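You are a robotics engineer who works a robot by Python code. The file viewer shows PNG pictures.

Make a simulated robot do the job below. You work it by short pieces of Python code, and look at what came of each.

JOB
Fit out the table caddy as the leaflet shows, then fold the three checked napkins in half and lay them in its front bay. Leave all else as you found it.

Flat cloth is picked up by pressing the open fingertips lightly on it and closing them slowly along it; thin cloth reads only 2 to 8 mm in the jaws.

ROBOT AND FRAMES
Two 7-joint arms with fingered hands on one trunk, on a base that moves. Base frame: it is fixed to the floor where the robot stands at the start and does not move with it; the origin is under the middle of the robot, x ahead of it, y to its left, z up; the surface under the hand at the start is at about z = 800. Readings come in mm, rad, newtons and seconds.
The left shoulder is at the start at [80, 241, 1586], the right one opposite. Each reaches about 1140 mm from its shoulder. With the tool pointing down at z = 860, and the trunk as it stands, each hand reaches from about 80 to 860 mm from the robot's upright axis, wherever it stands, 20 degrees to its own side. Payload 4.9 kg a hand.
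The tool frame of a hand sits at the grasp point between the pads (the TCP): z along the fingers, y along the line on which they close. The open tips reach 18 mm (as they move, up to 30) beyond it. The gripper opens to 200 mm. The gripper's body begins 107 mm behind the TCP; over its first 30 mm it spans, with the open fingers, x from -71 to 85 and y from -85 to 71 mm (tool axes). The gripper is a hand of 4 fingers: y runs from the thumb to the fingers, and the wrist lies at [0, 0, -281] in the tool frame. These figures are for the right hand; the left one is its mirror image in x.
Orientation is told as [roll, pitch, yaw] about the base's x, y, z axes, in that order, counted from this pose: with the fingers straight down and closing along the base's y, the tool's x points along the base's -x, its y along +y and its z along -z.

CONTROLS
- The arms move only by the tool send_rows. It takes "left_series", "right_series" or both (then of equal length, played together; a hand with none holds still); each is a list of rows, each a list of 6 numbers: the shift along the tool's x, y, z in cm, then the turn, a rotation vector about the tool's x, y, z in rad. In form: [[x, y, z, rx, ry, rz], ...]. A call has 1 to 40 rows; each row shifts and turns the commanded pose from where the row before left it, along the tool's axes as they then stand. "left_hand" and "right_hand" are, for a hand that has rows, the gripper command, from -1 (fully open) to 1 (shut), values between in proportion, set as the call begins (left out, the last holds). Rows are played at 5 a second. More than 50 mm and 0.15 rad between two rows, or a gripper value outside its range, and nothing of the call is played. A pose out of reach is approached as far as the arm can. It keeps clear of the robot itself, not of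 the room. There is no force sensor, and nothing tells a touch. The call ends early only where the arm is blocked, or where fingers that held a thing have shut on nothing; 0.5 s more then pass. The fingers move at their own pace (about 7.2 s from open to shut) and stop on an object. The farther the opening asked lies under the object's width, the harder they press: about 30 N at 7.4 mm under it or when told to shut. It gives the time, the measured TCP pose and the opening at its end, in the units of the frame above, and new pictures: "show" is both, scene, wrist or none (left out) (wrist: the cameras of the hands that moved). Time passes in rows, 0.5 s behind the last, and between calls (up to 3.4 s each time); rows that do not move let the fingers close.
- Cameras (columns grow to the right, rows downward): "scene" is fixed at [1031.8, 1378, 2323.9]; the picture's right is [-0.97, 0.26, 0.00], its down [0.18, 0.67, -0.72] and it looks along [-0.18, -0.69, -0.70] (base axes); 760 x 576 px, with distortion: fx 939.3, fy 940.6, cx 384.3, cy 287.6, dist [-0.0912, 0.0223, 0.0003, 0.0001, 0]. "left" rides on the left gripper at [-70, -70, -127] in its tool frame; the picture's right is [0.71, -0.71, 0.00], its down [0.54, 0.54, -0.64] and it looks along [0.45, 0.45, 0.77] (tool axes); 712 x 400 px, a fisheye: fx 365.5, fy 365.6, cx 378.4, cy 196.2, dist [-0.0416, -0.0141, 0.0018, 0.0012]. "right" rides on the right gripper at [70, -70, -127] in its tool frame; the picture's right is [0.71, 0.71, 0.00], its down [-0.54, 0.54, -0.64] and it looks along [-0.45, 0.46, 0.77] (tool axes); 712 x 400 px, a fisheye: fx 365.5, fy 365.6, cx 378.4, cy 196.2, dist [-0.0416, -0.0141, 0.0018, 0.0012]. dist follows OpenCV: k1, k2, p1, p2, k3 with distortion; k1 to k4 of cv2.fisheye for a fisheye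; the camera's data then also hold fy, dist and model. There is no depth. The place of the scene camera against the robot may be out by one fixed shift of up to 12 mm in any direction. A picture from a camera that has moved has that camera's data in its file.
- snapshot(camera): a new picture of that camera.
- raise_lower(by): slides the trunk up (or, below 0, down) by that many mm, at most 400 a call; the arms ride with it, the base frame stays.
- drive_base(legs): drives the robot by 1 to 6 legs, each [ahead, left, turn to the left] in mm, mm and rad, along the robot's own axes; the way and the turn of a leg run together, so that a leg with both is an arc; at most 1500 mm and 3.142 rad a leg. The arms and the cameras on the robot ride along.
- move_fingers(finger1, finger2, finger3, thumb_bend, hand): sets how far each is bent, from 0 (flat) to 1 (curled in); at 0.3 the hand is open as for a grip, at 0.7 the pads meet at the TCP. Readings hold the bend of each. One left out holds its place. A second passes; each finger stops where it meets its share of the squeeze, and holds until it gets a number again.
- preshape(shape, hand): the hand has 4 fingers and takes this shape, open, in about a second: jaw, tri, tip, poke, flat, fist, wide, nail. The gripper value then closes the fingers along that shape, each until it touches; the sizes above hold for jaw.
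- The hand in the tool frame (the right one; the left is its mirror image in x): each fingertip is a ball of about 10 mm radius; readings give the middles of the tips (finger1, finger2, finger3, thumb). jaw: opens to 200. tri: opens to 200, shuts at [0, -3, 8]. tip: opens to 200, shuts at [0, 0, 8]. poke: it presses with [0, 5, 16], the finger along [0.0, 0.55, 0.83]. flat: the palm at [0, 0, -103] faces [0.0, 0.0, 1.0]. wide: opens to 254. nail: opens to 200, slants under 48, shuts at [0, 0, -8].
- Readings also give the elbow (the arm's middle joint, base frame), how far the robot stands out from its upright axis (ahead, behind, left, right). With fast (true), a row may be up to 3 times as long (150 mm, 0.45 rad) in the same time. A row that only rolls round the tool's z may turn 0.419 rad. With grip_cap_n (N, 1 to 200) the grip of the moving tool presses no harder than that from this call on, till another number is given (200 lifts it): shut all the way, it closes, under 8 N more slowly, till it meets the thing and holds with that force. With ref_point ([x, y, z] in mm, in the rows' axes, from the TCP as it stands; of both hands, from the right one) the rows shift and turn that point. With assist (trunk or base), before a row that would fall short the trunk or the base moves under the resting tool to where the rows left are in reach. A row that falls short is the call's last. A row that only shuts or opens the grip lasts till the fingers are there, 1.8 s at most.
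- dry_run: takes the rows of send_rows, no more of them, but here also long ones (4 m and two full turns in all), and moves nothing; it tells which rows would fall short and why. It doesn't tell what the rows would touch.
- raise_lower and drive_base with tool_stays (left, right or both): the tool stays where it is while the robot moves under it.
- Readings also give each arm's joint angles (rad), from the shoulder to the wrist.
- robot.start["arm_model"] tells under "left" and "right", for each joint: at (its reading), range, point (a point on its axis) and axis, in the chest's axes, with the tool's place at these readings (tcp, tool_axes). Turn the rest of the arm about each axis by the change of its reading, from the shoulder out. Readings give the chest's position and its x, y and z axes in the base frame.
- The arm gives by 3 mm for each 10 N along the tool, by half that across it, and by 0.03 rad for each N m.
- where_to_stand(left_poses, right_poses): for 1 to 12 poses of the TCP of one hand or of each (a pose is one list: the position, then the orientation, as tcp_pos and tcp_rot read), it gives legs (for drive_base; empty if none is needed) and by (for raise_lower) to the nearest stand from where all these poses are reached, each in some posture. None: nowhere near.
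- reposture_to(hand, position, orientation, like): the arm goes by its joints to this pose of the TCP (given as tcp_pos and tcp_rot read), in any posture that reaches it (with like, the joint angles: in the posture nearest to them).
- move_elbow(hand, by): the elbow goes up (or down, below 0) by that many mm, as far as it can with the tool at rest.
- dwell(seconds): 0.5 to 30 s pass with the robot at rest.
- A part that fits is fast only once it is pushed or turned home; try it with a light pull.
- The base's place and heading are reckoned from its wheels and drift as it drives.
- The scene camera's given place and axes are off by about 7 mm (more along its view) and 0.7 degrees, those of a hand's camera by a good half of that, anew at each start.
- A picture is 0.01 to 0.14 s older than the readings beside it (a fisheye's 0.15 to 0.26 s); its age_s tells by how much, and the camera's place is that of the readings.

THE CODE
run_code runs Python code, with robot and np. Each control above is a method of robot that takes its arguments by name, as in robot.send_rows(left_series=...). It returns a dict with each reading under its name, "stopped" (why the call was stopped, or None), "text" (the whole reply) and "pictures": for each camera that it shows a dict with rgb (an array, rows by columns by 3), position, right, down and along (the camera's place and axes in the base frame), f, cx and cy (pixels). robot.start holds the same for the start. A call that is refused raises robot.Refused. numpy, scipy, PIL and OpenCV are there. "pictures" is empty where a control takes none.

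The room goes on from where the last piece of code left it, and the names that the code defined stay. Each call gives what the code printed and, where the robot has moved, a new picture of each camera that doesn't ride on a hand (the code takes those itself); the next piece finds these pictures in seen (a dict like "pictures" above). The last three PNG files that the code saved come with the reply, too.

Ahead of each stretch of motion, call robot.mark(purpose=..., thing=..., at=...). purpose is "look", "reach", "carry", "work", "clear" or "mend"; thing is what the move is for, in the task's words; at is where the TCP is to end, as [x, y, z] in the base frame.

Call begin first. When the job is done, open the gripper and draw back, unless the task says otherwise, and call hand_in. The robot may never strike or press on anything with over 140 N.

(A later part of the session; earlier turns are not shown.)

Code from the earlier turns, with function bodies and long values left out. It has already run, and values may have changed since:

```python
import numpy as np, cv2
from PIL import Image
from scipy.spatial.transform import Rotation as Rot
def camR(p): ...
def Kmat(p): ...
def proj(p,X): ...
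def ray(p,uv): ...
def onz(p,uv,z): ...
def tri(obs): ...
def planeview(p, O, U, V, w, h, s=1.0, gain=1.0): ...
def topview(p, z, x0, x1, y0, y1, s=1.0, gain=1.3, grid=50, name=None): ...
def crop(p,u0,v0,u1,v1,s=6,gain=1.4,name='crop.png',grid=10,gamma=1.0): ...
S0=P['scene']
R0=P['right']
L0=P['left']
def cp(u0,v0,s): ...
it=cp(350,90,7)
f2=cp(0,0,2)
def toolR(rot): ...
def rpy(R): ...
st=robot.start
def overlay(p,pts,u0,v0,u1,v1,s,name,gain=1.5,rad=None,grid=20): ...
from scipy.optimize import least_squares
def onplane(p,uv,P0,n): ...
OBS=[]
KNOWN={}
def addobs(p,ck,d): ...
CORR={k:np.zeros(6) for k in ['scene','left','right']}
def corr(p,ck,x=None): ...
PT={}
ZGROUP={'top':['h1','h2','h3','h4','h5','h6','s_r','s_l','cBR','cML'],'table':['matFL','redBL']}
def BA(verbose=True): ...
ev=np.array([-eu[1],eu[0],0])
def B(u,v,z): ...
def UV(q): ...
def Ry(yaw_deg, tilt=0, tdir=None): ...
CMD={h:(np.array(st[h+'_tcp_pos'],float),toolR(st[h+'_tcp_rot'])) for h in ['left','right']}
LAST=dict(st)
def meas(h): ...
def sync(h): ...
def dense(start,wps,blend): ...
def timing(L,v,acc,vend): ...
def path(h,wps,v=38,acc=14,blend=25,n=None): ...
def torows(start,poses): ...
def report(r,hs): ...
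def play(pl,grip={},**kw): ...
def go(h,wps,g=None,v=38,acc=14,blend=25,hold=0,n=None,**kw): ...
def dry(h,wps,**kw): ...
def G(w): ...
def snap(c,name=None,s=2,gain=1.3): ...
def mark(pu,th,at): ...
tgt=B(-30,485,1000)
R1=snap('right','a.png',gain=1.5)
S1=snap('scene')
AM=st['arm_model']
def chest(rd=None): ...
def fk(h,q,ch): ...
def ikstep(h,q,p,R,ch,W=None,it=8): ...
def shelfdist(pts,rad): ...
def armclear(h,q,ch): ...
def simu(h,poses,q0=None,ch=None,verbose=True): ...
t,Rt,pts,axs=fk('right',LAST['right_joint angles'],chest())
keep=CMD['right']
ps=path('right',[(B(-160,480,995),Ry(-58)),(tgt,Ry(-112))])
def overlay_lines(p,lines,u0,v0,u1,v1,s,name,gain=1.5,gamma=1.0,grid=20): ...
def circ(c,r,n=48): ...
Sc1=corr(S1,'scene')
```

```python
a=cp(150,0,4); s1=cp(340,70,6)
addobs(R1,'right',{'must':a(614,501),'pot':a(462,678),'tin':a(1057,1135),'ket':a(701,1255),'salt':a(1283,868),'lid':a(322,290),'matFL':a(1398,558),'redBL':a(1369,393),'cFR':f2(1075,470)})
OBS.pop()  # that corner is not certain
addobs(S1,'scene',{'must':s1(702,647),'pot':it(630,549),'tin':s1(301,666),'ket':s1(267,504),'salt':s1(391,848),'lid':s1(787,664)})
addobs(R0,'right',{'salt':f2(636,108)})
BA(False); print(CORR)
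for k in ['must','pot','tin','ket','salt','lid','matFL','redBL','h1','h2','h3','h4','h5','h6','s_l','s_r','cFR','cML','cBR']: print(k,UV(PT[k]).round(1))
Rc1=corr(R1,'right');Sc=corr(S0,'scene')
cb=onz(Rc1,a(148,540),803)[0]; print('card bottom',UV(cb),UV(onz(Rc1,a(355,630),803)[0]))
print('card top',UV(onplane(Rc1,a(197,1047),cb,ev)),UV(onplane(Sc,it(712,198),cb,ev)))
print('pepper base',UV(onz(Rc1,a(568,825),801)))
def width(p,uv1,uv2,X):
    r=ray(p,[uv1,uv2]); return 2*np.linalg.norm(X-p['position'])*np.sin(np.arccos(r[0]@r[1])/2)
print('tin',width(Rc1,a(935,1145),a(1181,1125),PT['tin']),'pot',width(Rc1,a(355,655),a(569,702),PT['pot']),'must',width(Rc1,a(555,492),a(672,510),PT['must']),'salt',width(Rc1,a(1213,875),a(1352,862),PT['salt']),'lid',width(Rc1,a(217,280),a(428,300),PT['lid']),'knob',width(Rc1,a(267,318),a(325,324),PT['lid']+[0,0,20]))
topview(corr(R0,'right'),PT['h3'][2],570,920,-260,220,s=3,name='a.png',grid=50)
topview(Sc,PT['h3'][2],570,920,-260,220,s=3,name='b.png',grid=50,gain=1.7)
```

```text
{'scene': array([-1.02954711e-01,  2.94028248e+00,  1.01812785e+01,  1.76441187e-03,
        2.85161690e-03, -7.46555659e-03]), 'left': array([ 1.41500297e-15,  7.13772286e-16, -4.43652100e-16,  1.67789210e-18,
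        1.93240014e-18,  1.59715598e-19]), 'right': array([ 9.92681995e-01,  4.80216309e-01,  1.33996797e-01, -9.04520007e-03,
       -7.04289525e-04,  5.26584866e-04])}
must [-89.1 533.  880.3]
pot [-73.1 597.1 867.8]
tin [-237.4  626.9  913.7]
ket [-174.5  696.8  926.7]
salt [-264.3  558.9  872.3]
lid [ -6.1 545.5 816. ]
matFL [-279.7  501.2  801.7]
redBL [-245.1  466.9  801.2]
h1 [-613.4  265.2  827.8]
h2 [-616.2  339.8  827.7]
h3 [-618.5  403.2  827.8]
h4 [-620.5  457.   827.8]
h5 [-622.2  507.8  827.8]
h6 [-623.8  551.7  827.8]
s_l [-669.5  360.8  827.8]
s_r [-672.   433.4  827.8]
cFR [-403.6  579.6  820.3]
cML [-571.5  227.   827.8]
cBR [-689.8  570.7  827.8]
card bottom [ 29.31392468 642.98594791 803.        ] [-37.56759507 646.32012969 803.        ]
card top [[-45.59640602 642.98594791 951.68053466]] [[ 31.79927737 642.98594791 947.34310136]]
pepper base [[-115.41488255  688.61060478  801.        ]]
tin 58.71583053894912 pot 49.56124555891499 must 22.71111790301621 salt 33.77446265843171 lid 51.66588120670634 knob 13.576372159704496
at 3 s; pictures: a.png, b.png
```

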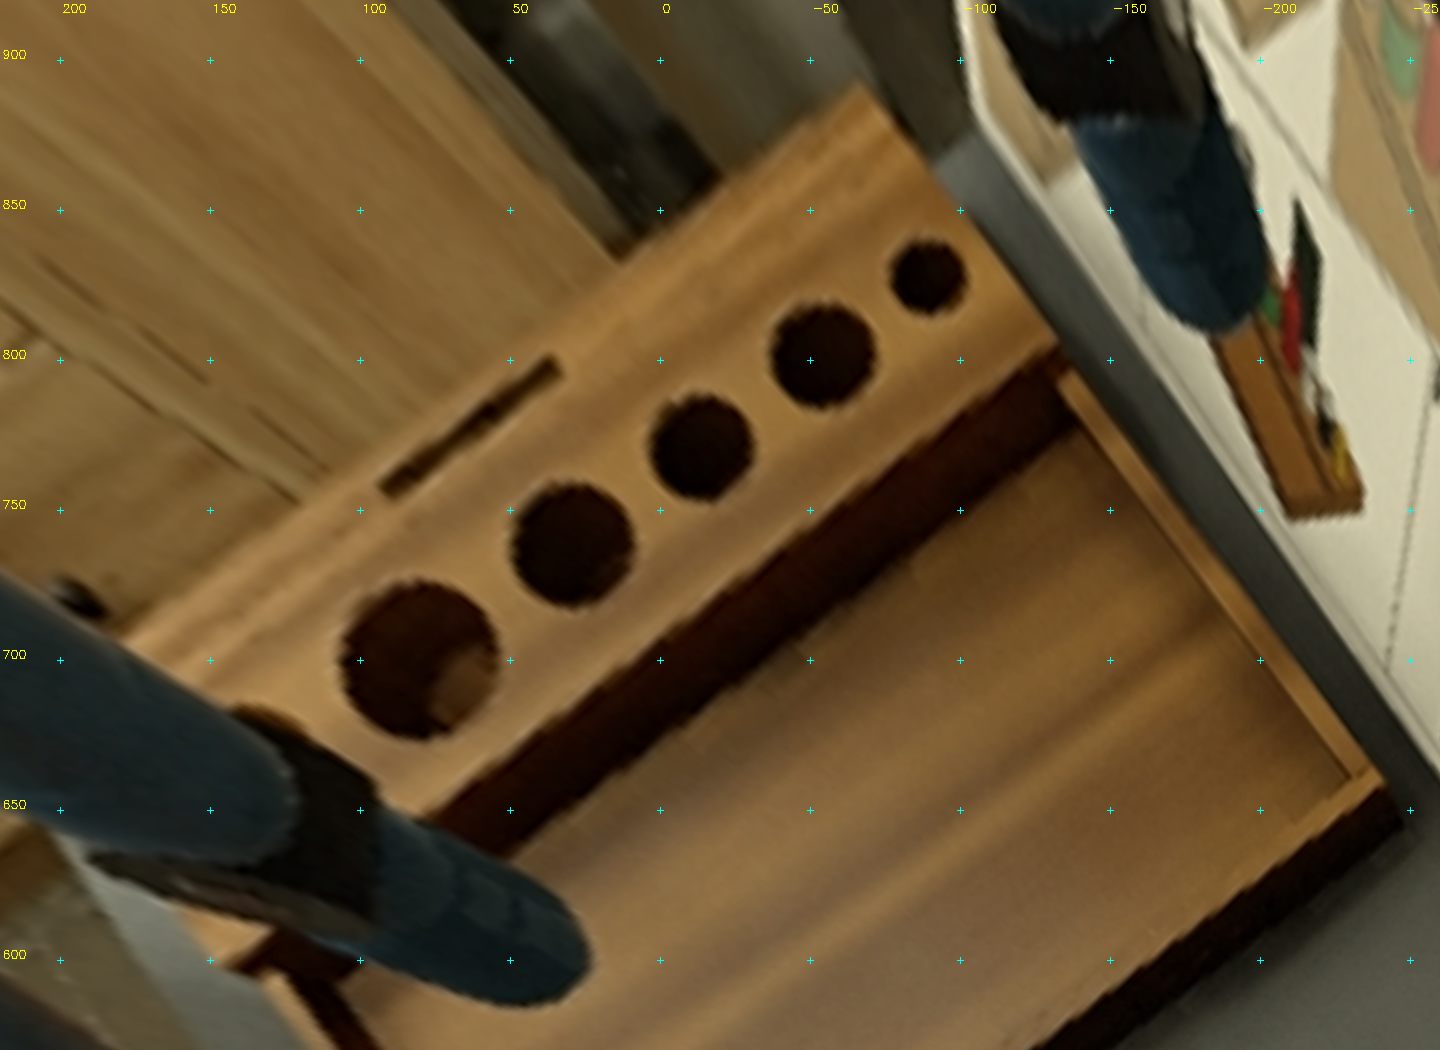

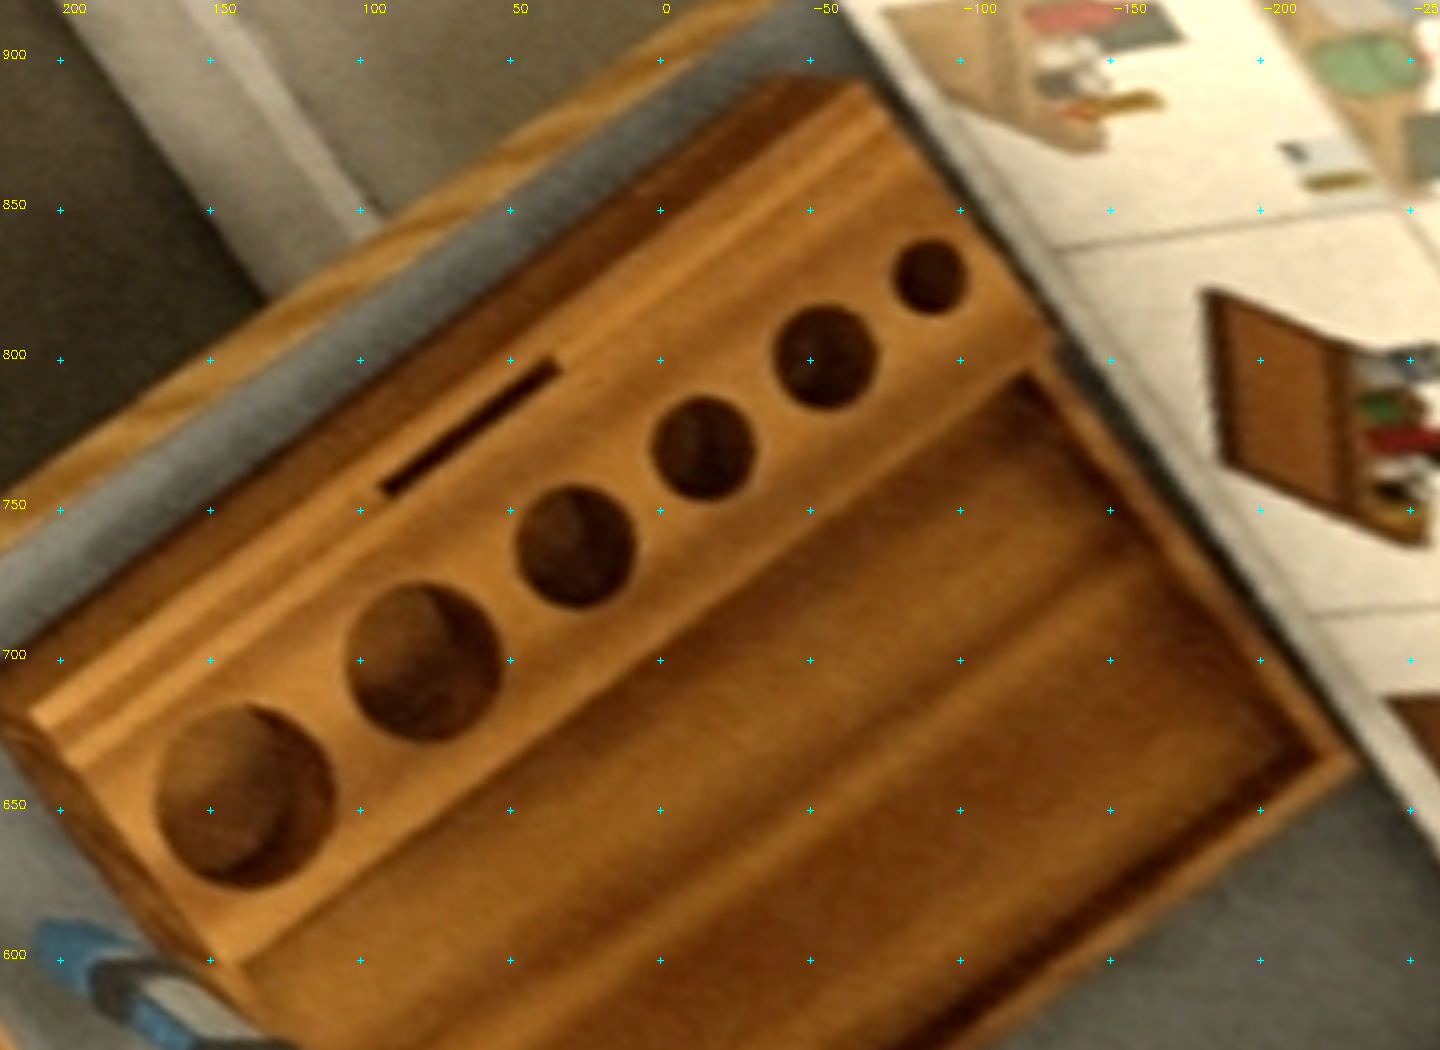

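```python
HD=np.degrees(np.arctan2(ev[1],ev[0]))
def standch(u,v,dz):
    C=Rot.from_euler('z',HD,degrees=True).as_matrix(); return B(u,v,1586+dz)+C@[4,0,0],C
def testseq(h,ch,wps,q0=None):
    q=np.array(LAST[h+'_joint angles'] if q0 is None else q0); t,Rt,_,_=fk(h,q,ch)
    keep=CMD[h]; CMD[h]=(t,Rt)
    for nm,w in wps:
        ps=path(h,w); o=simu(h,ps,q,ch,False); q=o[-1][0]; CMD[h]=ps[-1]
        print(nm,q.round(2),'err',round(max(x[1] for x in o),3),'elb',o[-1][2].round(),'minclr',round(min(x[3] for x in o)))
    CMD[h]=keep
def Y(rel,**k): return Ry(HD+rel,**k)
for u,v,dz in [(-150,-25,0),(-150,-25,-130)]:
    ch=standch(u,v,dz); print(u,v,dz)
    testseq('left',ch,[('pre',[(B(-200,480,990),Y(-90))]),('card',[(B(-4,560,975),Y(-90)),(B(-4,645,960),Y(-90))]),('slot',[(B(-4,645,972),Y(-90)),(B(-20,480,975),Y(-80)),(B(-671,397,985),Y(0))]),
    ('tin',[(B(-237,560,965),Y(-90)),(B(-237,627,915),Y(-90))]),('h1',[(B(-237,520,965),Y(-90)),(B(-613,265,920),Y(-90))]),('ket',[(B(-174,560,965),Y(-90)),(B(-174,697,900),Y(-90))]),('h6',[(B(-237,520,965),Y(-90)),(B(-624,552,885),Y(-45))]),
    ('blackL',[(B(50,650,825),Y(-90))]),('greenL',[(B(60,340,825),Y(-90))]),('bay',[(B(-490,310,830),Y(0))])])
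    testseq('right',ch,[('red',[(B(-30,330,825),Y(0))]),('bay',[(B(-490,500,830),Y(90))]),('green',[(B(250,340,825),Y(0))]),('black',[(B(240,650,825),Y(0))])])
```

```text
-150 -25 0
pre [-1.54  0.17  1.23  1.92 -0.17 -1.97  0.25] err 0.0 elb [-303.   97. 1148.] minclr 38
card [-1.03  0.76  0.94  1.05 -0.59 -1.56  0.25] err 0.0 elb [-130.  252. 1279.] minclr -1
slot [-0.75  0.12  1.53  1.97 -0.14 -1.97  0.74] err 0.0 elb [-382.  125. 1143.] minclr -2
tin [-0.99  0.5   1.09  1.4  -0.44 -1.65 -0.08] err 0.0 elb [-220.  213. 1202.] minclr 9
h1 [-0.94 -0.97  0.81  2.12  0.65 -1.39  0.26] err 0.0 elb [-693. -128. 1308.] minclr 22
ket [-0.82  0.7   1.03  1.02 -0.59 -1.46 -0.01] err 0.0 elb [-193.  290. 1260.] minclr 15
h6 [-0.47  0.46  1.31  1.48 -0.45 -1.6  -0.04] err 0.0 elb [-332.  258. 1191.] minclr 20
blackL [-0.72  0.92  0.75  0.21 -0.66 -1.07  0.56] err 0.019 elb [-166.  354. 1340.] minclr 43
greenL [-1.66  0.24  0.83  1.37 -0.18 -1.54  0.85] err 0.015 elb [-254.   74. 1159.] minclr 47
bay [-1.17 -0.79  0.67  1.96  0.47 -1.32  2.11] err 0.0 elb [-673.  -36. 1248.] minclr 247
red [ 1.1   0.79 -2.4   1.9   0.52 -1.3  -0.25] err 0.0 elb [ 341.  214. 1250.] minclr 165
bay [-0.79  0.97 -1.4   0.22  1.26 -1.02 -2.09] err 0.009 elb [-203.  288. 1340.] minclr 113
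green [ 1.56  1.09 -2.46  1.86  0.71 -1.02 -0.77] err 0.004 elb [ 471.   87. 1349.] minclr 107
black [ 0.88  0.99 -1.93  1.08  1.16 -1.03 -1.15] err 0.0 elb [ 348.  319. 1331.] minclr 57
-150 -25 -130
pre [-1.8  -0.41  1.19  2.17  0.42 -1.93  0.81] err 0.14 elb [-543.  130. 1041.] minclr 123
card [-1.19  0.99  1.25  1.28 -0.92 -1.67  0.04] err 0.15 elb [ -52.  233. 1223.] minclr -1
slot [-0.49  0.77  1.6   2.15 -0.85 -1.96  0.05] err 0.0 elb [-281.  347. 1134.] minclr 2
tin [-1.11  0.76  1.35  1.64 -0.76 -1.78 -0.34] err 0.0 elb [-126.  231. 1140.] minclr 9
h1 [-0.98  0.58  2.15  2.38 -0.53 -1.98 -1.49] err 0.0 elb [-223.  211. 1071.] minclr 22
ket [-1.01  1.11  1.6   1.31 -1.13 -1.43 -0.34] err 0.0 elb [ -74.  301. 1256.] minclr 15
h6 [-0.52  0.99  1.73  1.73 -0.97 -1.53 -0.48] err 0.0 elb [-242.  395. 1205.] minclr 20
blackL [-1.08  1.11  1.62  0.83 -1.24 -1.23  0.18] err 0.0 elb [ -58.  278. 1255.] minclr 87
greenL [-1.83  1.29  2.12  1.67 -1.19 -1.08 -0.02] err 0.0 elb [  28.  -18. 1312.] minclr 99
bay [-1.08  1.    2.36  2.26 -0.64 -1.46  0.09] err 0.0 elb [ -87.  249. 1189.] minclr 247
red [ 1.1   0.89 -2.29  2.21  0.63 -1.53 -0.18] err 0.0 elb [ 370.  233. 1154.] minclr 213
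bay [-0.43  1.07 -1.54  0.91  1.15 -1.29 -1.75] err 0.0 elb [-111.  394. 1242.] minclr 104
green [ 1.64  1.22 -2.33  2.16  0.81 -1.22 -0.77] err 0.0 elb [ 501.   56. 1275.] minclr 100
black [ 1.01  1.13 -1.87  1.42  1.16 -1.24 -1.03] err 0.0 elb [ 407.  301. 1255.] minclr 90
at 3 s; pictures: none, as the robot has not moved
```

```python
x0,y0,h0=LAST['robot x, y, heading']
th=np.radians(HD)-h0; d=B(-150,-25,0)[:2]-[x0,y0]
d=Rot.from_euler('z',-h0).as_matrix()[:2,:2]@d
V=np.array([[np.sin(th),-(1-np.cos(th))],[1-np.cos(th),np.sin(th)]])/th
al=np.linalg.solve(V,d); print(d,al,th)
mark('reach','table card',B(-423,495,934))
r=robot.drive_base(legs=[[float(al[0]),float(al[1]),float(th)]])
LAST.update({k:v for k,v in r.items() if k!='pictures'}); sync('left');sync('right'); report(r,['left','right'])
print(r['robot x, y, heading'],UV(list(r['robot x, y, heading'][:2])+[0]),r['chest position'])
L2=snap('left','a.png'); R2=snap('right','b.png'); S2=snap('scene')
```

```text
[108.08730715 105.57422192] [ 49.47979993 148.96095856] -0.9529196397693555
left t 5.9 uvz [-426.3  495.   934. ] rpy [ -0.    0.1 -54.4] err [0. 0. 0.] 0.0 w 200.0 bend [0.3, 0.3, 0.3, 0.3] elbow [-565.  103. 1174.] q [-1.62 -0.42  1.34  1.88  0.42 -1.76  1.96]
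right t 5.9 uvz [166.3 358.5 995.6] rpy [   0.4    0.  -127.3] err [0. 0. 0.] 0.0 w 200.0 bend [0.3, 0.3, 0.3, 0.3] elbow [ 430.   35. 1294.] q [ 1.74  0.92 -2.22  2.28  0.68 -1.6   0.45]
[111.2, 108.9, -0.95] [-153.67766338  -24.65412297    0.        ] [110.0, 101.9, 1586.0]
at 6 s; pictures: scene, a.png, b.png
```

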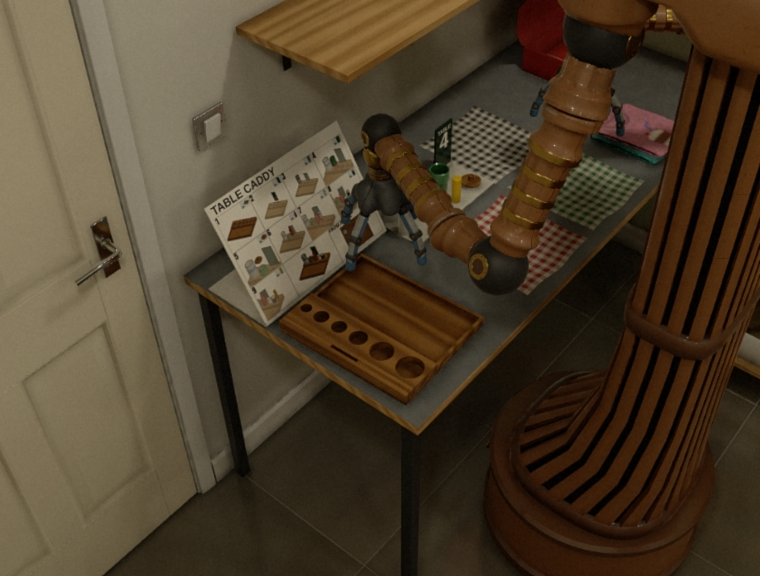

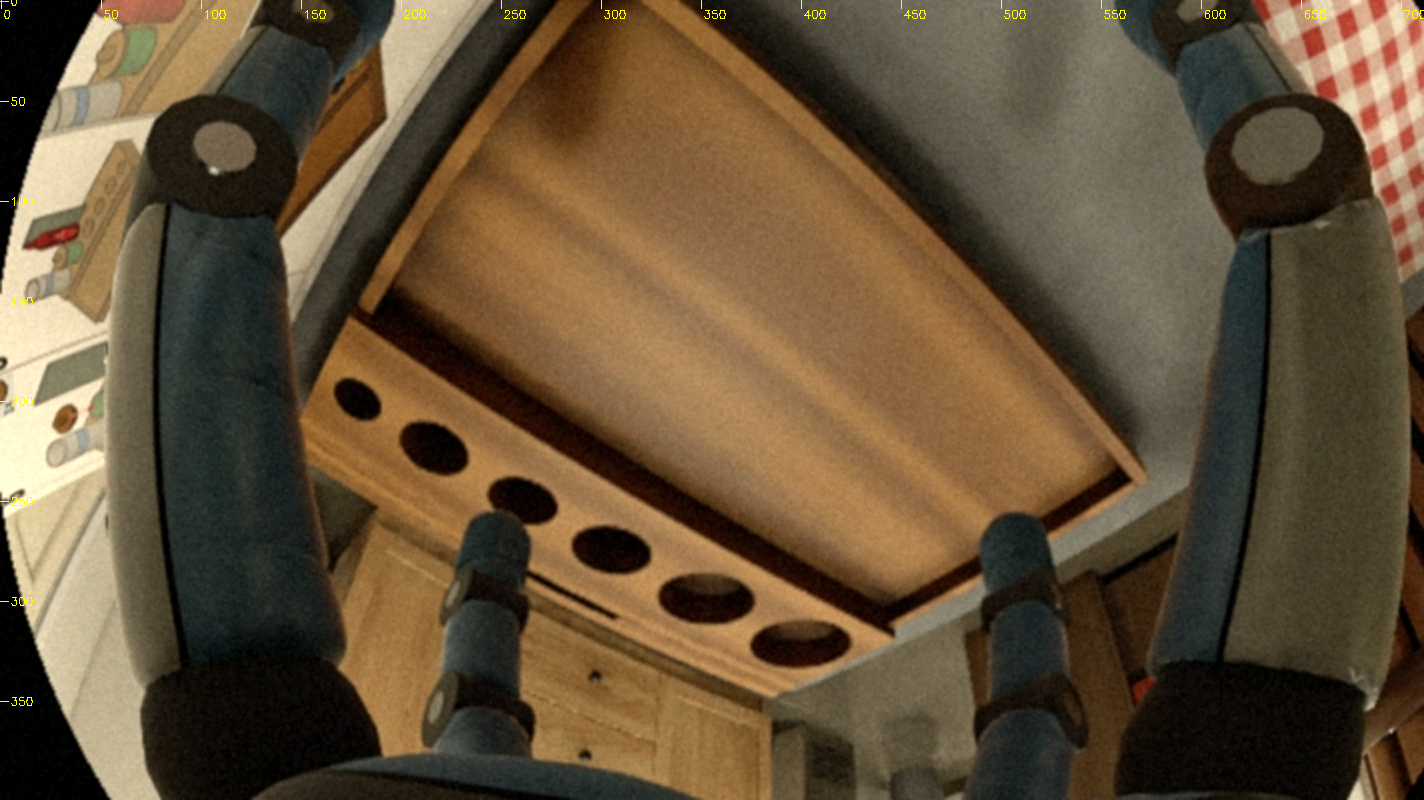

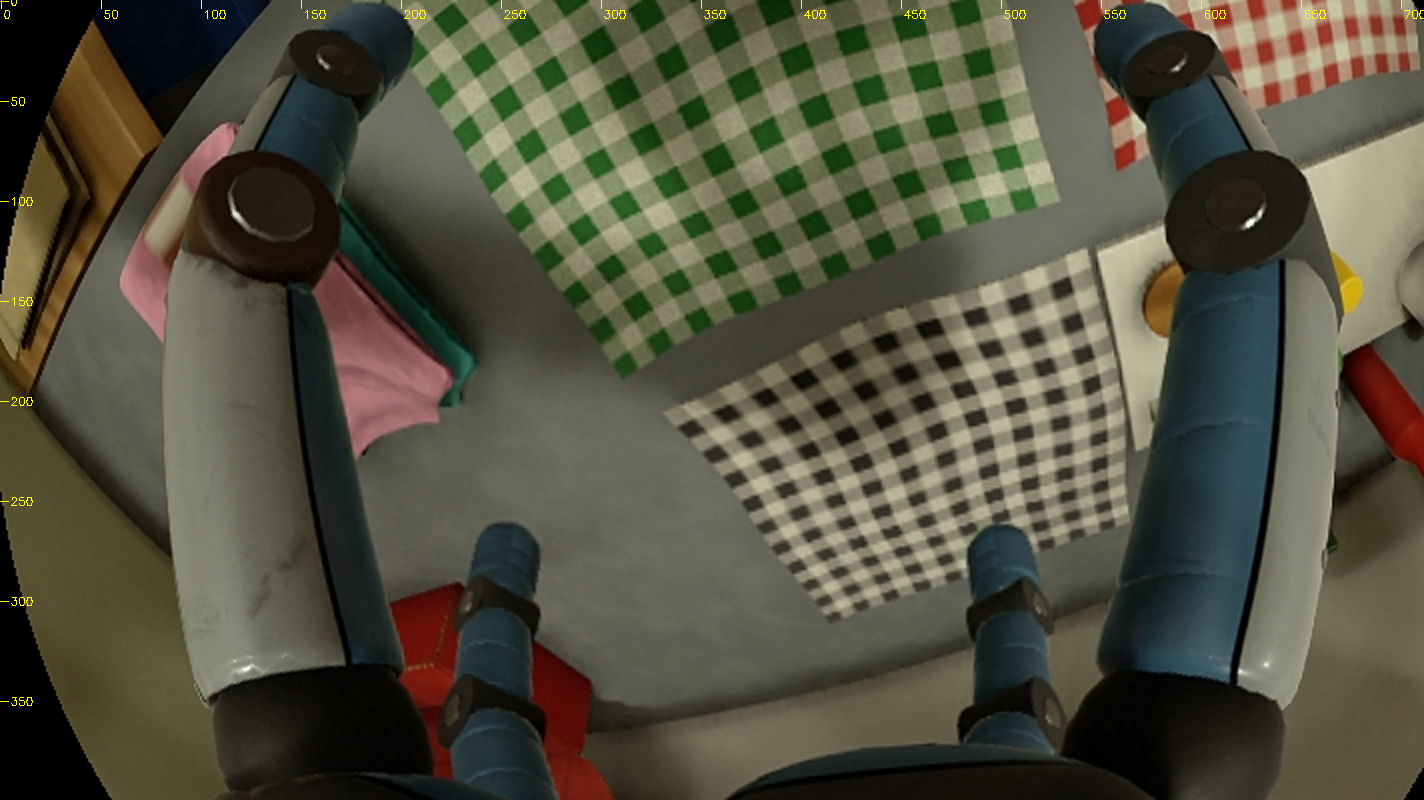

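```python
from scipy.ndimage import map_coordinates, gaussian_filter1d
def sample(p,X,fn=None):
    im=p['rgb'].astype(float); g=im.sum(2)/3 if fn is None else fn(im)
    uv=proj(p,X.reshape(-1,3)); return map_coordinates(g,[uv[:,1],uv[:,0]],order=1,mode='nearest').reshape(X.shape[:-1])
def fitcircle(p,c,r,sign=1,win=6,fn=None,iters=3,arc=None,fixr=False):
    c=np.array(c,float); t=np.linspace(0,2*np.pi,72,endpoint=False) if arc is None else np.radians(np.linspace(arc[0],arc[1],50))
    D=np.c_[np.cos(t),np.sin(t),0*t]
    for k in range(iters):
        rr=r+np.arange(-win,win+.01,0.2); I=sample(p,c+D[:,None,:]*rr[None,:,None],fn)
        g=gaussian_filter1d(I,3,axis=1,order=1,mode='nearest'); g=g*sign if sign else np.abs(g)
        j=g.argmax(1); w=g.max(1); ok=w>0.35*np.median(w)
        E=(c+D*rr[j][:,None])[ok,:2]
        s=least_squares(lambda x:np.linalg.norm(E-x[:2],axis=1)-(r if fixr else x[2]),[c[0],c[1],r],loss='cauchy',f_scale=0.4)
        c[:2]=s.x[:2]; r=r if fixr else s.x[2]; win=max(2.0,win*0.55)
    return c,r,np.median(np.abs(s.fun))
STAND={0:np.zeros(3)}; CUR=1
for p in [S0,S1,R0,R1,L0]: p['stand']=0
def standT(x):
    Q=Rot.from_euler('z',x[2]).as_matrix(); return Q,np.array([x[0],x[1],0])
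def corr(p,ck,x=None,sx=None):
    x=CORR[ck] if x is None else x
    R=camR(p); q=dict(p); q['position']=p['position']+x[:3]@R
    R2=Rot.from_rotvec(x[3:]).as_matrix()@R
    if ck!='scene' and p.get('stand',1)==0:
        Q,t=standT(STAND[0] if sx is None else sx); q['position']=Q@q['position']+t; R2=R2@Q.T
    q['right'],q['down'],q['along']=R2; return q
KN0=set(KNOWN); ZPRI={}
def BA(verbose=True,show=None):
    names=sorted({o[2] for o in OBS if o[2] not in KNOWN})
    x0=[CORR[k] for k in ['scene','left','right']]+[STAND[0]]
    for n in names:
        ob=[(corr(p,ck),uv) for p,ck,k,uv in OBS if k==n]
        x0.append(PT[n] if n in PT else tri(ob)[0] if len(ob)>1 else onz(ob[0][0],ob[0][1],820)[0])
    x0=np.concatenate(x0); groups={}
    for o in OBS: groups.setdefault(id(o[0]),[]).append(o)
    def res(x,det=False):
        C={k:x[6*i:6*i+6] for i,k in enumerate(['scene','left','right'])}; sx=x[18:21]; Q,t=standT(sx)
        X={n:x[21+3*i:24+3*i] for i,n in enumerate(names)}; X.update({k:(Q@v+t if k in KN0 else v) for k,v in KNOWN.items()})
        r=[];D=[]
        for g in groups.values():
            p,ck=g[0][:2]; e=proj(corr(p,ck,C[ck],sx),np.array([X[o[2]] for o in g]))-np.array([o[3] for o in g])
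            sg=np.array([((2.0 if ck!='scene' else 1.0) if o[2] in KNOWN else (0.4 if ck=='scene' else 0.8))*(0.5 if o[2] in ('h1','h2','h3','h4','h5','h6') else 1) for o in g])
            r.append((e/sg[:,None]).ravel())
            if det: D+=[(ck,o[2],ee.round(1)) for o,ee in zip(g,e)]
        r.append(C['scene']/np.array([9,9,12,.009,.009,.009])); r.append(sx/[8,8,0.02])
        for k in ['left','right']: r.append(C[k]/np.array([2.5,2.5,3,.005,.005,.005]))
        for g,ns in ZGROUP.items():
            z=np.array([X[n][2] for n in ns if n in X]); r.append((z-z.mean())/0.4)
        if det: return C,X,D,sx
        return np.concatenate(r)
    s=least_squares(res,x0,loss='soft_l1',x_scale='jac',max_nfev=40)
    C,X,D,sx=res(s.x,True); CORR.update(C); PT.update(X); STAND[0]=sx
    if verbose:
        np.set_printoptions(suppress=True); print({k:v.round(4) for k,v in C.items()},sx.round(4))
        for n in (show or names): print(n,UV(X[n]).round(1),[(ck[0],*map(float,e)) for ck,k,e in D if k==n and np.abs(e).max()>0.9])
HR={'h1':30.5,'h2':26.5,'h3':20.7,'h4':17.7,'h5':17.7,'h6':12.7}
def obsholes(p,ck,hs,win=6):
    q=corr(p,ck)
    OBS[:]=[o for o in OBS if not (o[0] is p and o[2] in hs)]
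    for h in hs:
        c_,r_,e=fitcircle(q,PT[h],HR[h],1,win); addobs(p,ck,{h:proj(q,c_)[0]}); print(ck,h,UV(c_-PT[h]).round(1),round(r_,1),round(e,2))
obsholes(S0,'scene',list(HR)); obsholes(R0,'right',['h2','h3','h4','h5','h6'])
addobs(L2,'left',{'h1':f2(800,643),'h2':f2(706,598),'h3':f2(611,550),'h5':f2(434,447),'h6':f2(358,398),'cML':f2(894,637),'s_l':f2(616,616)})
T2=np.array(LAST['left_fingertips'])@meas('left')[1].T+meas('left')[0]
KNOWN['l2_1']=T2[1];KNOWN['l2_2']=T2[2]
addobs(L2,'left',{'l2_1':f2(496,545),'l2_2':f2(1013,545)})
BA(False); obsholes(L2,'left',['h1','h2','h3','h5','h6']); BA()
crop(S2,400,90,660,300,5,1.8,'a.png'); crop(R2,280,0,712,330,3,1.5,'b.png',20)
```

```text
scene h1 [-0.4 -0.3  0. ] 30.6 0.38
scene h2 [-0.1 -0.1  0. ] 26.7 0.3
scene h3 [ 0.  -0.1  0. ] 20.7 0.21
scene h4 [ 0.1 -0.   0. ] 17.6 0.21
scene h5 [ 0.1 -0.1  0. ] 17.6 0.21
scene h6 [ 0.4 -0.1  0. ] 12.7 0.2
right h2 [-1.8 -0.8  0. ] 26.4 0.34
right h3 [-1.4 -0.5  0. ] 20.8 0.37
right h4 [-0.8 -0.5  0. ] 17.6 0.31
right h5 [-1.  -0.5  0. ] 17.8 0.23
right h6 [ 0.2 -0.6  0. ] 12.5 0.21
left h1 [-1.5 -2.4  0. ] 30.4 0.25
left h2 [-1.3 -1.7  0. ] 26.5 0.21
left h3 [-1.2 -1.   0. ] 20.6 0.21
left h5 [-1.4 -0.6  0. ] 17.8 0.19
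left h6 [-1.6 -0.2  0. ] 12.8 0.19
{'scene': array([ 2.8149,  4.0572,  6.6401,  0.002 ,  0.0052, -0.0044]), 'left': array([ 0.5684,  1.9518, 11.0178,  0.0017, -0.0015, -0.0038]), 'right': array([ 1.1114,  0.1042, -0.1976, -0.0068, -0.0005,  0.0014])} [ 2.0694 -0.6744  0.0041]
cBR [-694.2  569.3  829. ] []
cFR [-407.5  579.7  820.8] []
cML [-573.9  226.4  828.8] []
h1 [-617.1  263.6  829.1] []
h2 [-619.9  338.2  829.1] []
h3 [-622.4  401.7  829.1] []
h4 [-624.4  455.6  829. ] []
h5 [-626.4  506.3  829. ] []
h6 [-627.8  550.2  828.9] []
ket [-178.8  697.9  927.4] []
leafBL [-708.6  600.   801.4] []
leafBR [-289.4  600.2  802. ] []
lid [ -9.8 547.2 816.8] []
matFL [-283.1  501.8  802. ] []
must [-92.7 534.3 880.9] []
pot [-76.9 598.5 868.4] []
redBL [-248.3  467.7  801.7] []
s_l [-672.9  360.   828.8] []
s_r [-675.8  432.   829. ] []
salt [-267.9  559.5  872.7] []
tin [-241.5  627.6  914.3] []
at 6 s; pictures: a.png, b.png
```

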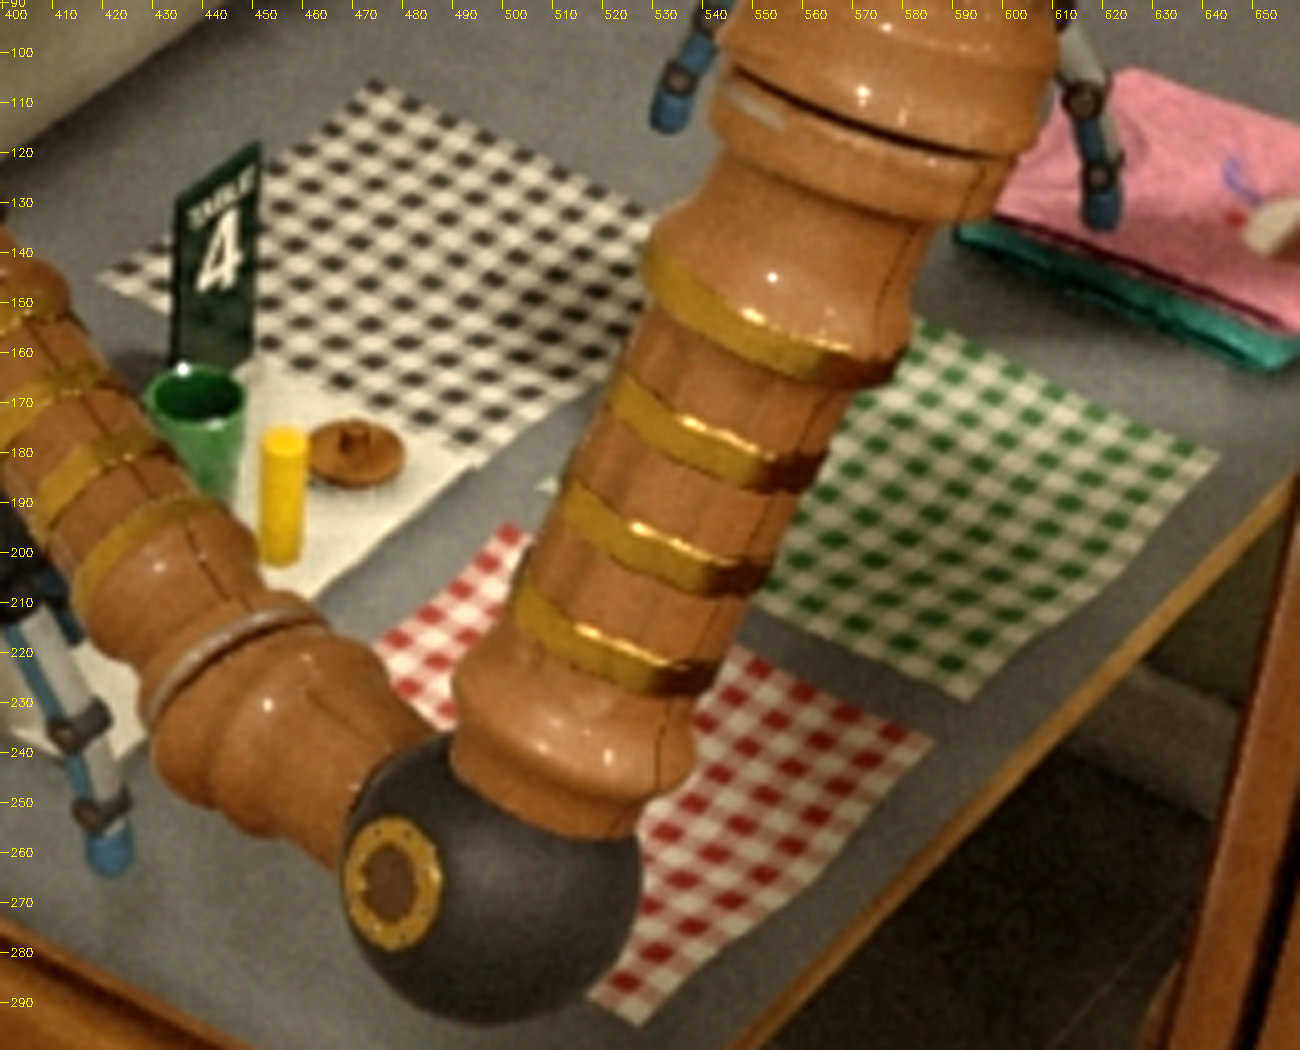

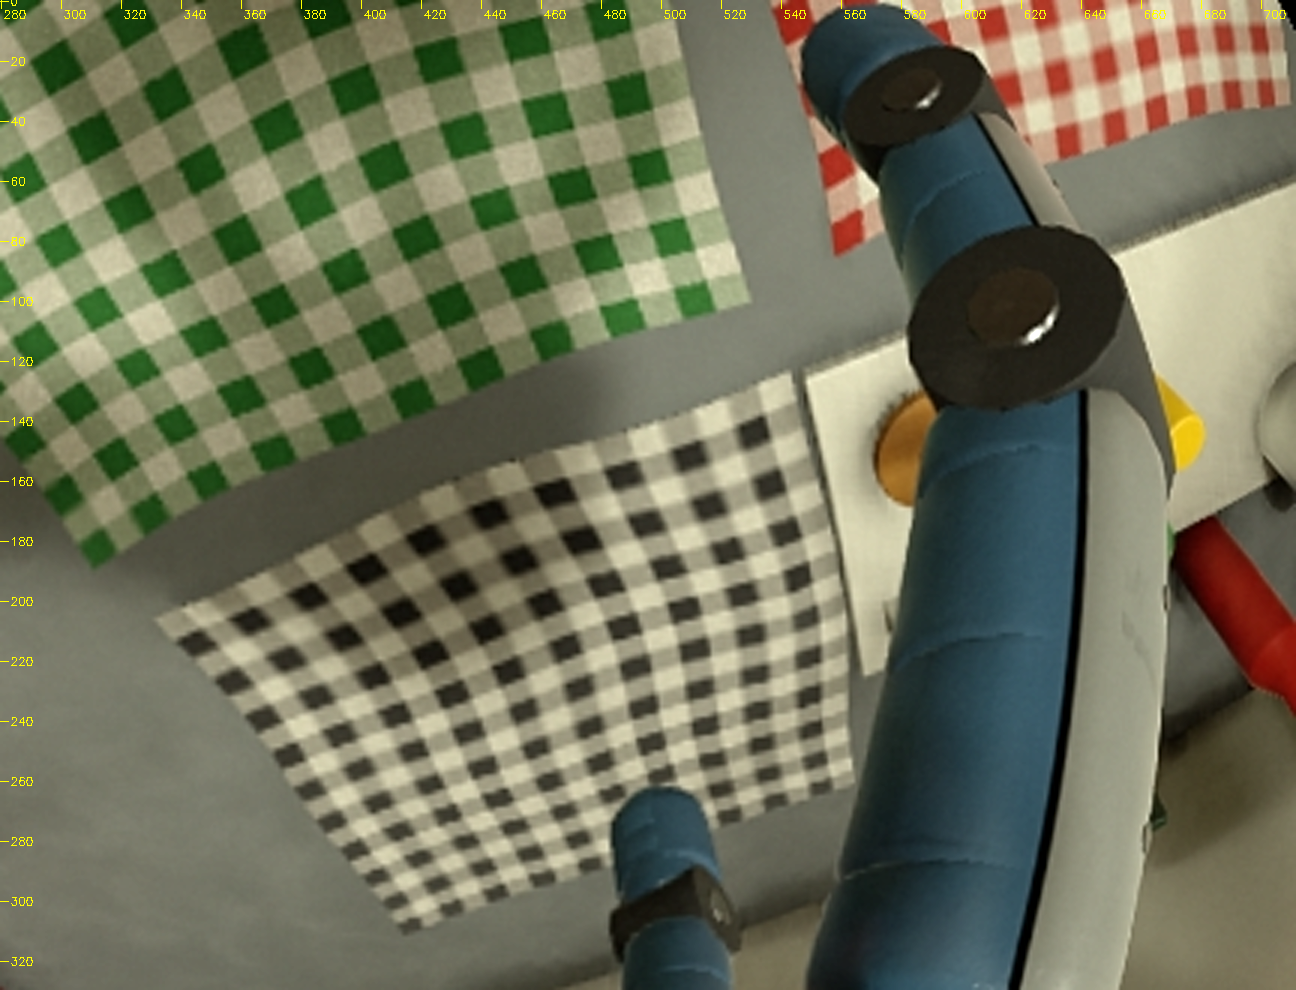

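```python
s2=cp(400,90,5); b3=cp(280,0,3)
addobs(R2,'right',{'grBL':b3(751,302),'blFL':b3(791,371),'blBL':b3(856,783),'blBR':b3(406,935),'blFR':b3(156,620),'grBR':b3(95,569),'redBR':b3(836,256),'redBL':b3(1290,104)})
addobs(S2,'scene',{'blBL':s2(97,277),'blBR':s2(373,78),'grFR':s2(1219,457),'grFL':s2(967,701),'redFR':s2(935,741),'redFL':s2(638,1026),'redBR':s2(510,521),'cardTL':s2(176,200),'cardTR':s2(259,142)})
addobs(S1,'scene',{'grBL':s1(1002,707)})
addobs(S0,'scene',{'blFR':f2(1099,279),'grBR':f2(1124,287)})
addobs(R1,'right',{'cardTL':a(197,1047)})
ZGROUP['table']=['redBL','grBL','blFL','blBL','blBR','blFR','grBR','redBR','grFR','grFL','redFR','redFL']
ZGROUP['card']=['cardTL','cardTR']
T2r=np.array(LAST['right_fingertips'])@meas('right')[1].T+meas('right')[0]
print(proj(corr(S2,'scene'),np.r_[T2,T2r]).round(1), s2(110,855),s2(669,112),s2(1101,210))
def nearest_known(p,T,uv,nm):
    i=np.linalg.norm(proj(corr(p,'scene'),T)-uv,axis=1).argmin(); KNOWN[nm]=T[i]; addobs(p,'scene',{nm:uv})
nearest_known(S2,T2,s2(110,855),'s2a');nearest_known(S2,T2r,s2(669,112),'s2b');nearest_known(S2,T2r,s2(1101,209),'s2c')
BA()
wp=[(B(-250,455,960),Y(-60)),(B(-8,500,950),Y(-135))]
o=simu('left',path('left',wp),verbose=False); print(o[-1],min(x[3] for x in o),max(x[1] for x in o))
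```

```text
[[345.9 219.1]
 [350.6 264.9]
 [421.3 259.6]
 [412.7 214.3]
 [566.1 145.4]
 [534.6 112.3]
 [587.4  99.6]
 [620.7 131.8]] (421.5, 260.5) (533.3, 111.9) (619.7, 131.5)
{'scene': array([ 2.8669,  3.8804,  3.1794,  0.0016,  0.0049, -0.0054]), 'left': array([ 0.7441,  1.6559,  9.8568,  0.0018, -0.0024, -0.0047]), 'right': array([ 0.6803, -0.124 , -0.6307, -0.0052, -0.0016,  0.0014])} [ 1.1127 -0.6988  0.0023]
blBL [ 47.2 761.1 801. ] []
blBR [304.8 759.1 800.9] []
blFL [ 40.6 501.6 801. ] []
blFR [299.6 498.8 800.9] []
cBR [-693.4  569.9  829.4] []
cFR [-406.  580.  821.] []
cML [-573.3  226.1  829.2] []
cardTL [-46.2 650.3 948.3] [('s', -3.3, 0.8)]
cardTR [ 64.  669.6 947.9] [('s', 0.1, -9.0)]
grBL [ 47.3 469.  800.8] []
grBR [306.4 464.2 801. ] []
grFL [ 41.1 206.6 801. ] []
grFR [298.2 204.6 801. ] []
h1 [-616.6  263.5  829.5] []
h2 [-619.3  338.2  829.5] []
h3 [-621.7  401.9  829.5] []
h4 [-623.6  455.9  829.4] []
h5 [-625.5  506.7  829.4] []
h6 [-626.9  550.7  829.3] []
ket [-176.9  698.1  927.8] []
leafBL [-707.7  600.7  801.8] []
leafBR [-287.6  600.3  802.3] []
lid [ -8.2 546.6 817.6] []
matFL [-281.4  501.8  803.5] []
must [-90.8 533.9 881.4] []
pot [-75.  598.3 868.7] []
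redBL [-247.   467.7  800.9] []
redBR [ 13.1 463.3 801.1] []
redFL [-254.7  206.1  801. ] []
redFR [  4.9 203.3 801. ] []
s_l [-672.3  360.2  829.2] []
s_r [-675.2  432.3  829.4] []
salt [-266.2  559.6  873. ] []
tin [-239.7  627.8  914.7] []
(array([-1.38417208,  0.44222432,  0.9409719 ,  1.49679677, -0.35856829,
       -1.756688  , -0.37001756]), np.float64(5.663879278050366e-05), array([-187.86842967,  128.15233456, 1192.53585708]), np.float64(44.93573313857958)) 44.93573313857958 8.496974449047244e-05
at 6 s; pictures: none, as the robot has not moved
```

```python
OBS[:]=[o for o in OBS if o[2] not in('cardTL','cardTR')]; del ZGROUP['card']
mark('reach','table card',wp[-1][0])
r=go('left',wp,g=G(150))
L3=snap('left','a.png',gain=1.4); S3=snap('scene')
print(r['left_fingertips'])
```

```text
left t 11.3 uvz [ -8.7 498.7 950.7] rpy [ -0.1   0.1 170.3] err [-0.7 -1.3  0.7] 0.16 w 147.4 bend [0.4, 0.4, 0.4, 0.41] elbow [-198.  128. 1188.] q [-1.38  0.42  0.91  1.52 -0.33 -1.77 -0.35]
[[-84.8, -0.7, 7.6], [-0.1, 84.8, 8.2], [84.7, -0.1, 7.9], [1.1, -85.1, 7.5]]
at 11 s; pictures: scene, a.png
```

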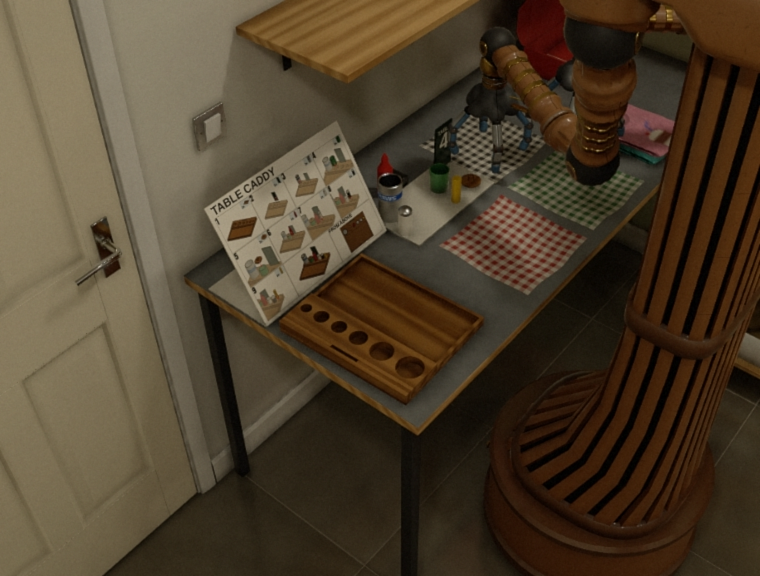

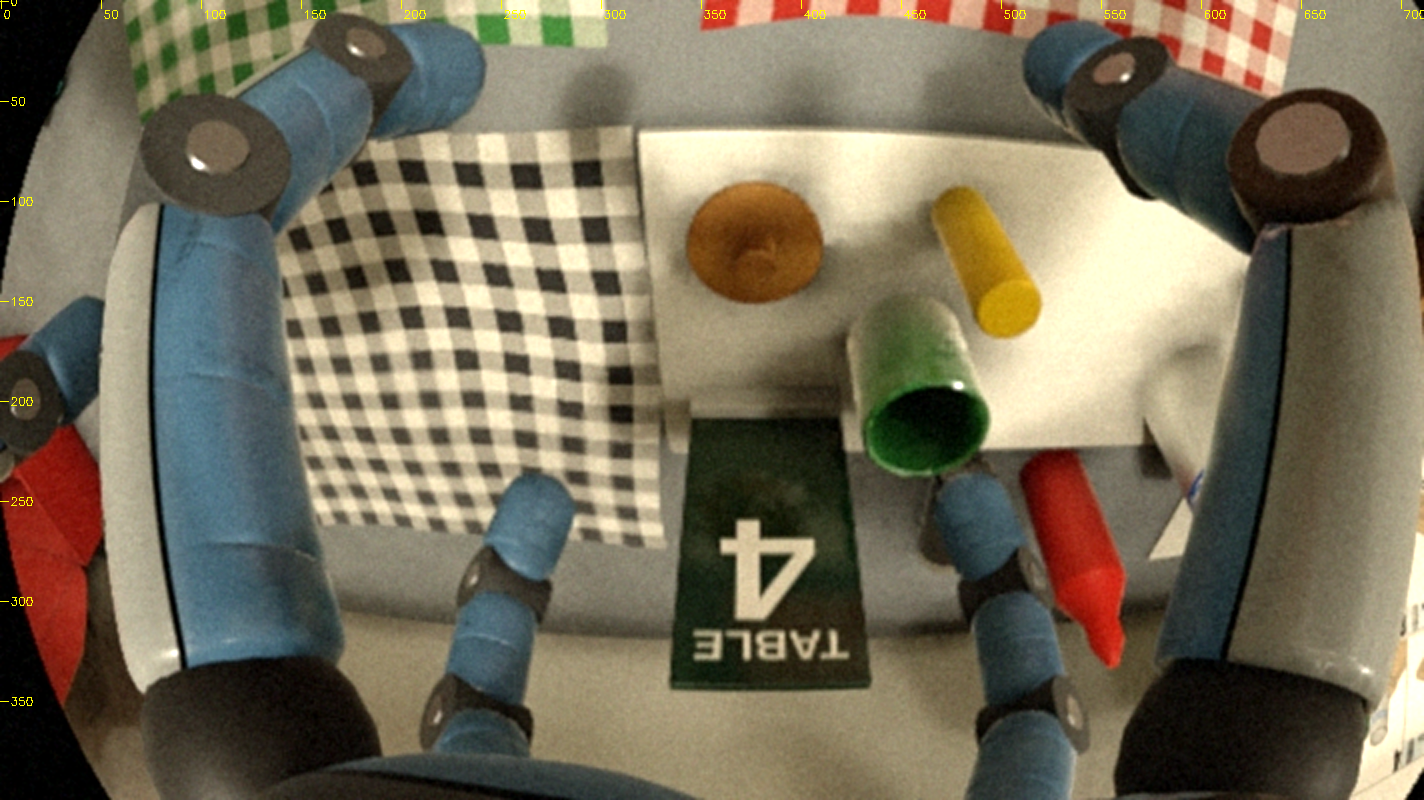

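```python
crop(L3,300,70,600,360,4,1.15,'a.png',20,gamma=0.9)
crop(S3,400,105,500,205,10,1.8,'b.png')
crop(R1,150,100,260,180,10,1.6,'c.png')
```

```text
at 11 s; pictures: a.png, b.png, c.png
```

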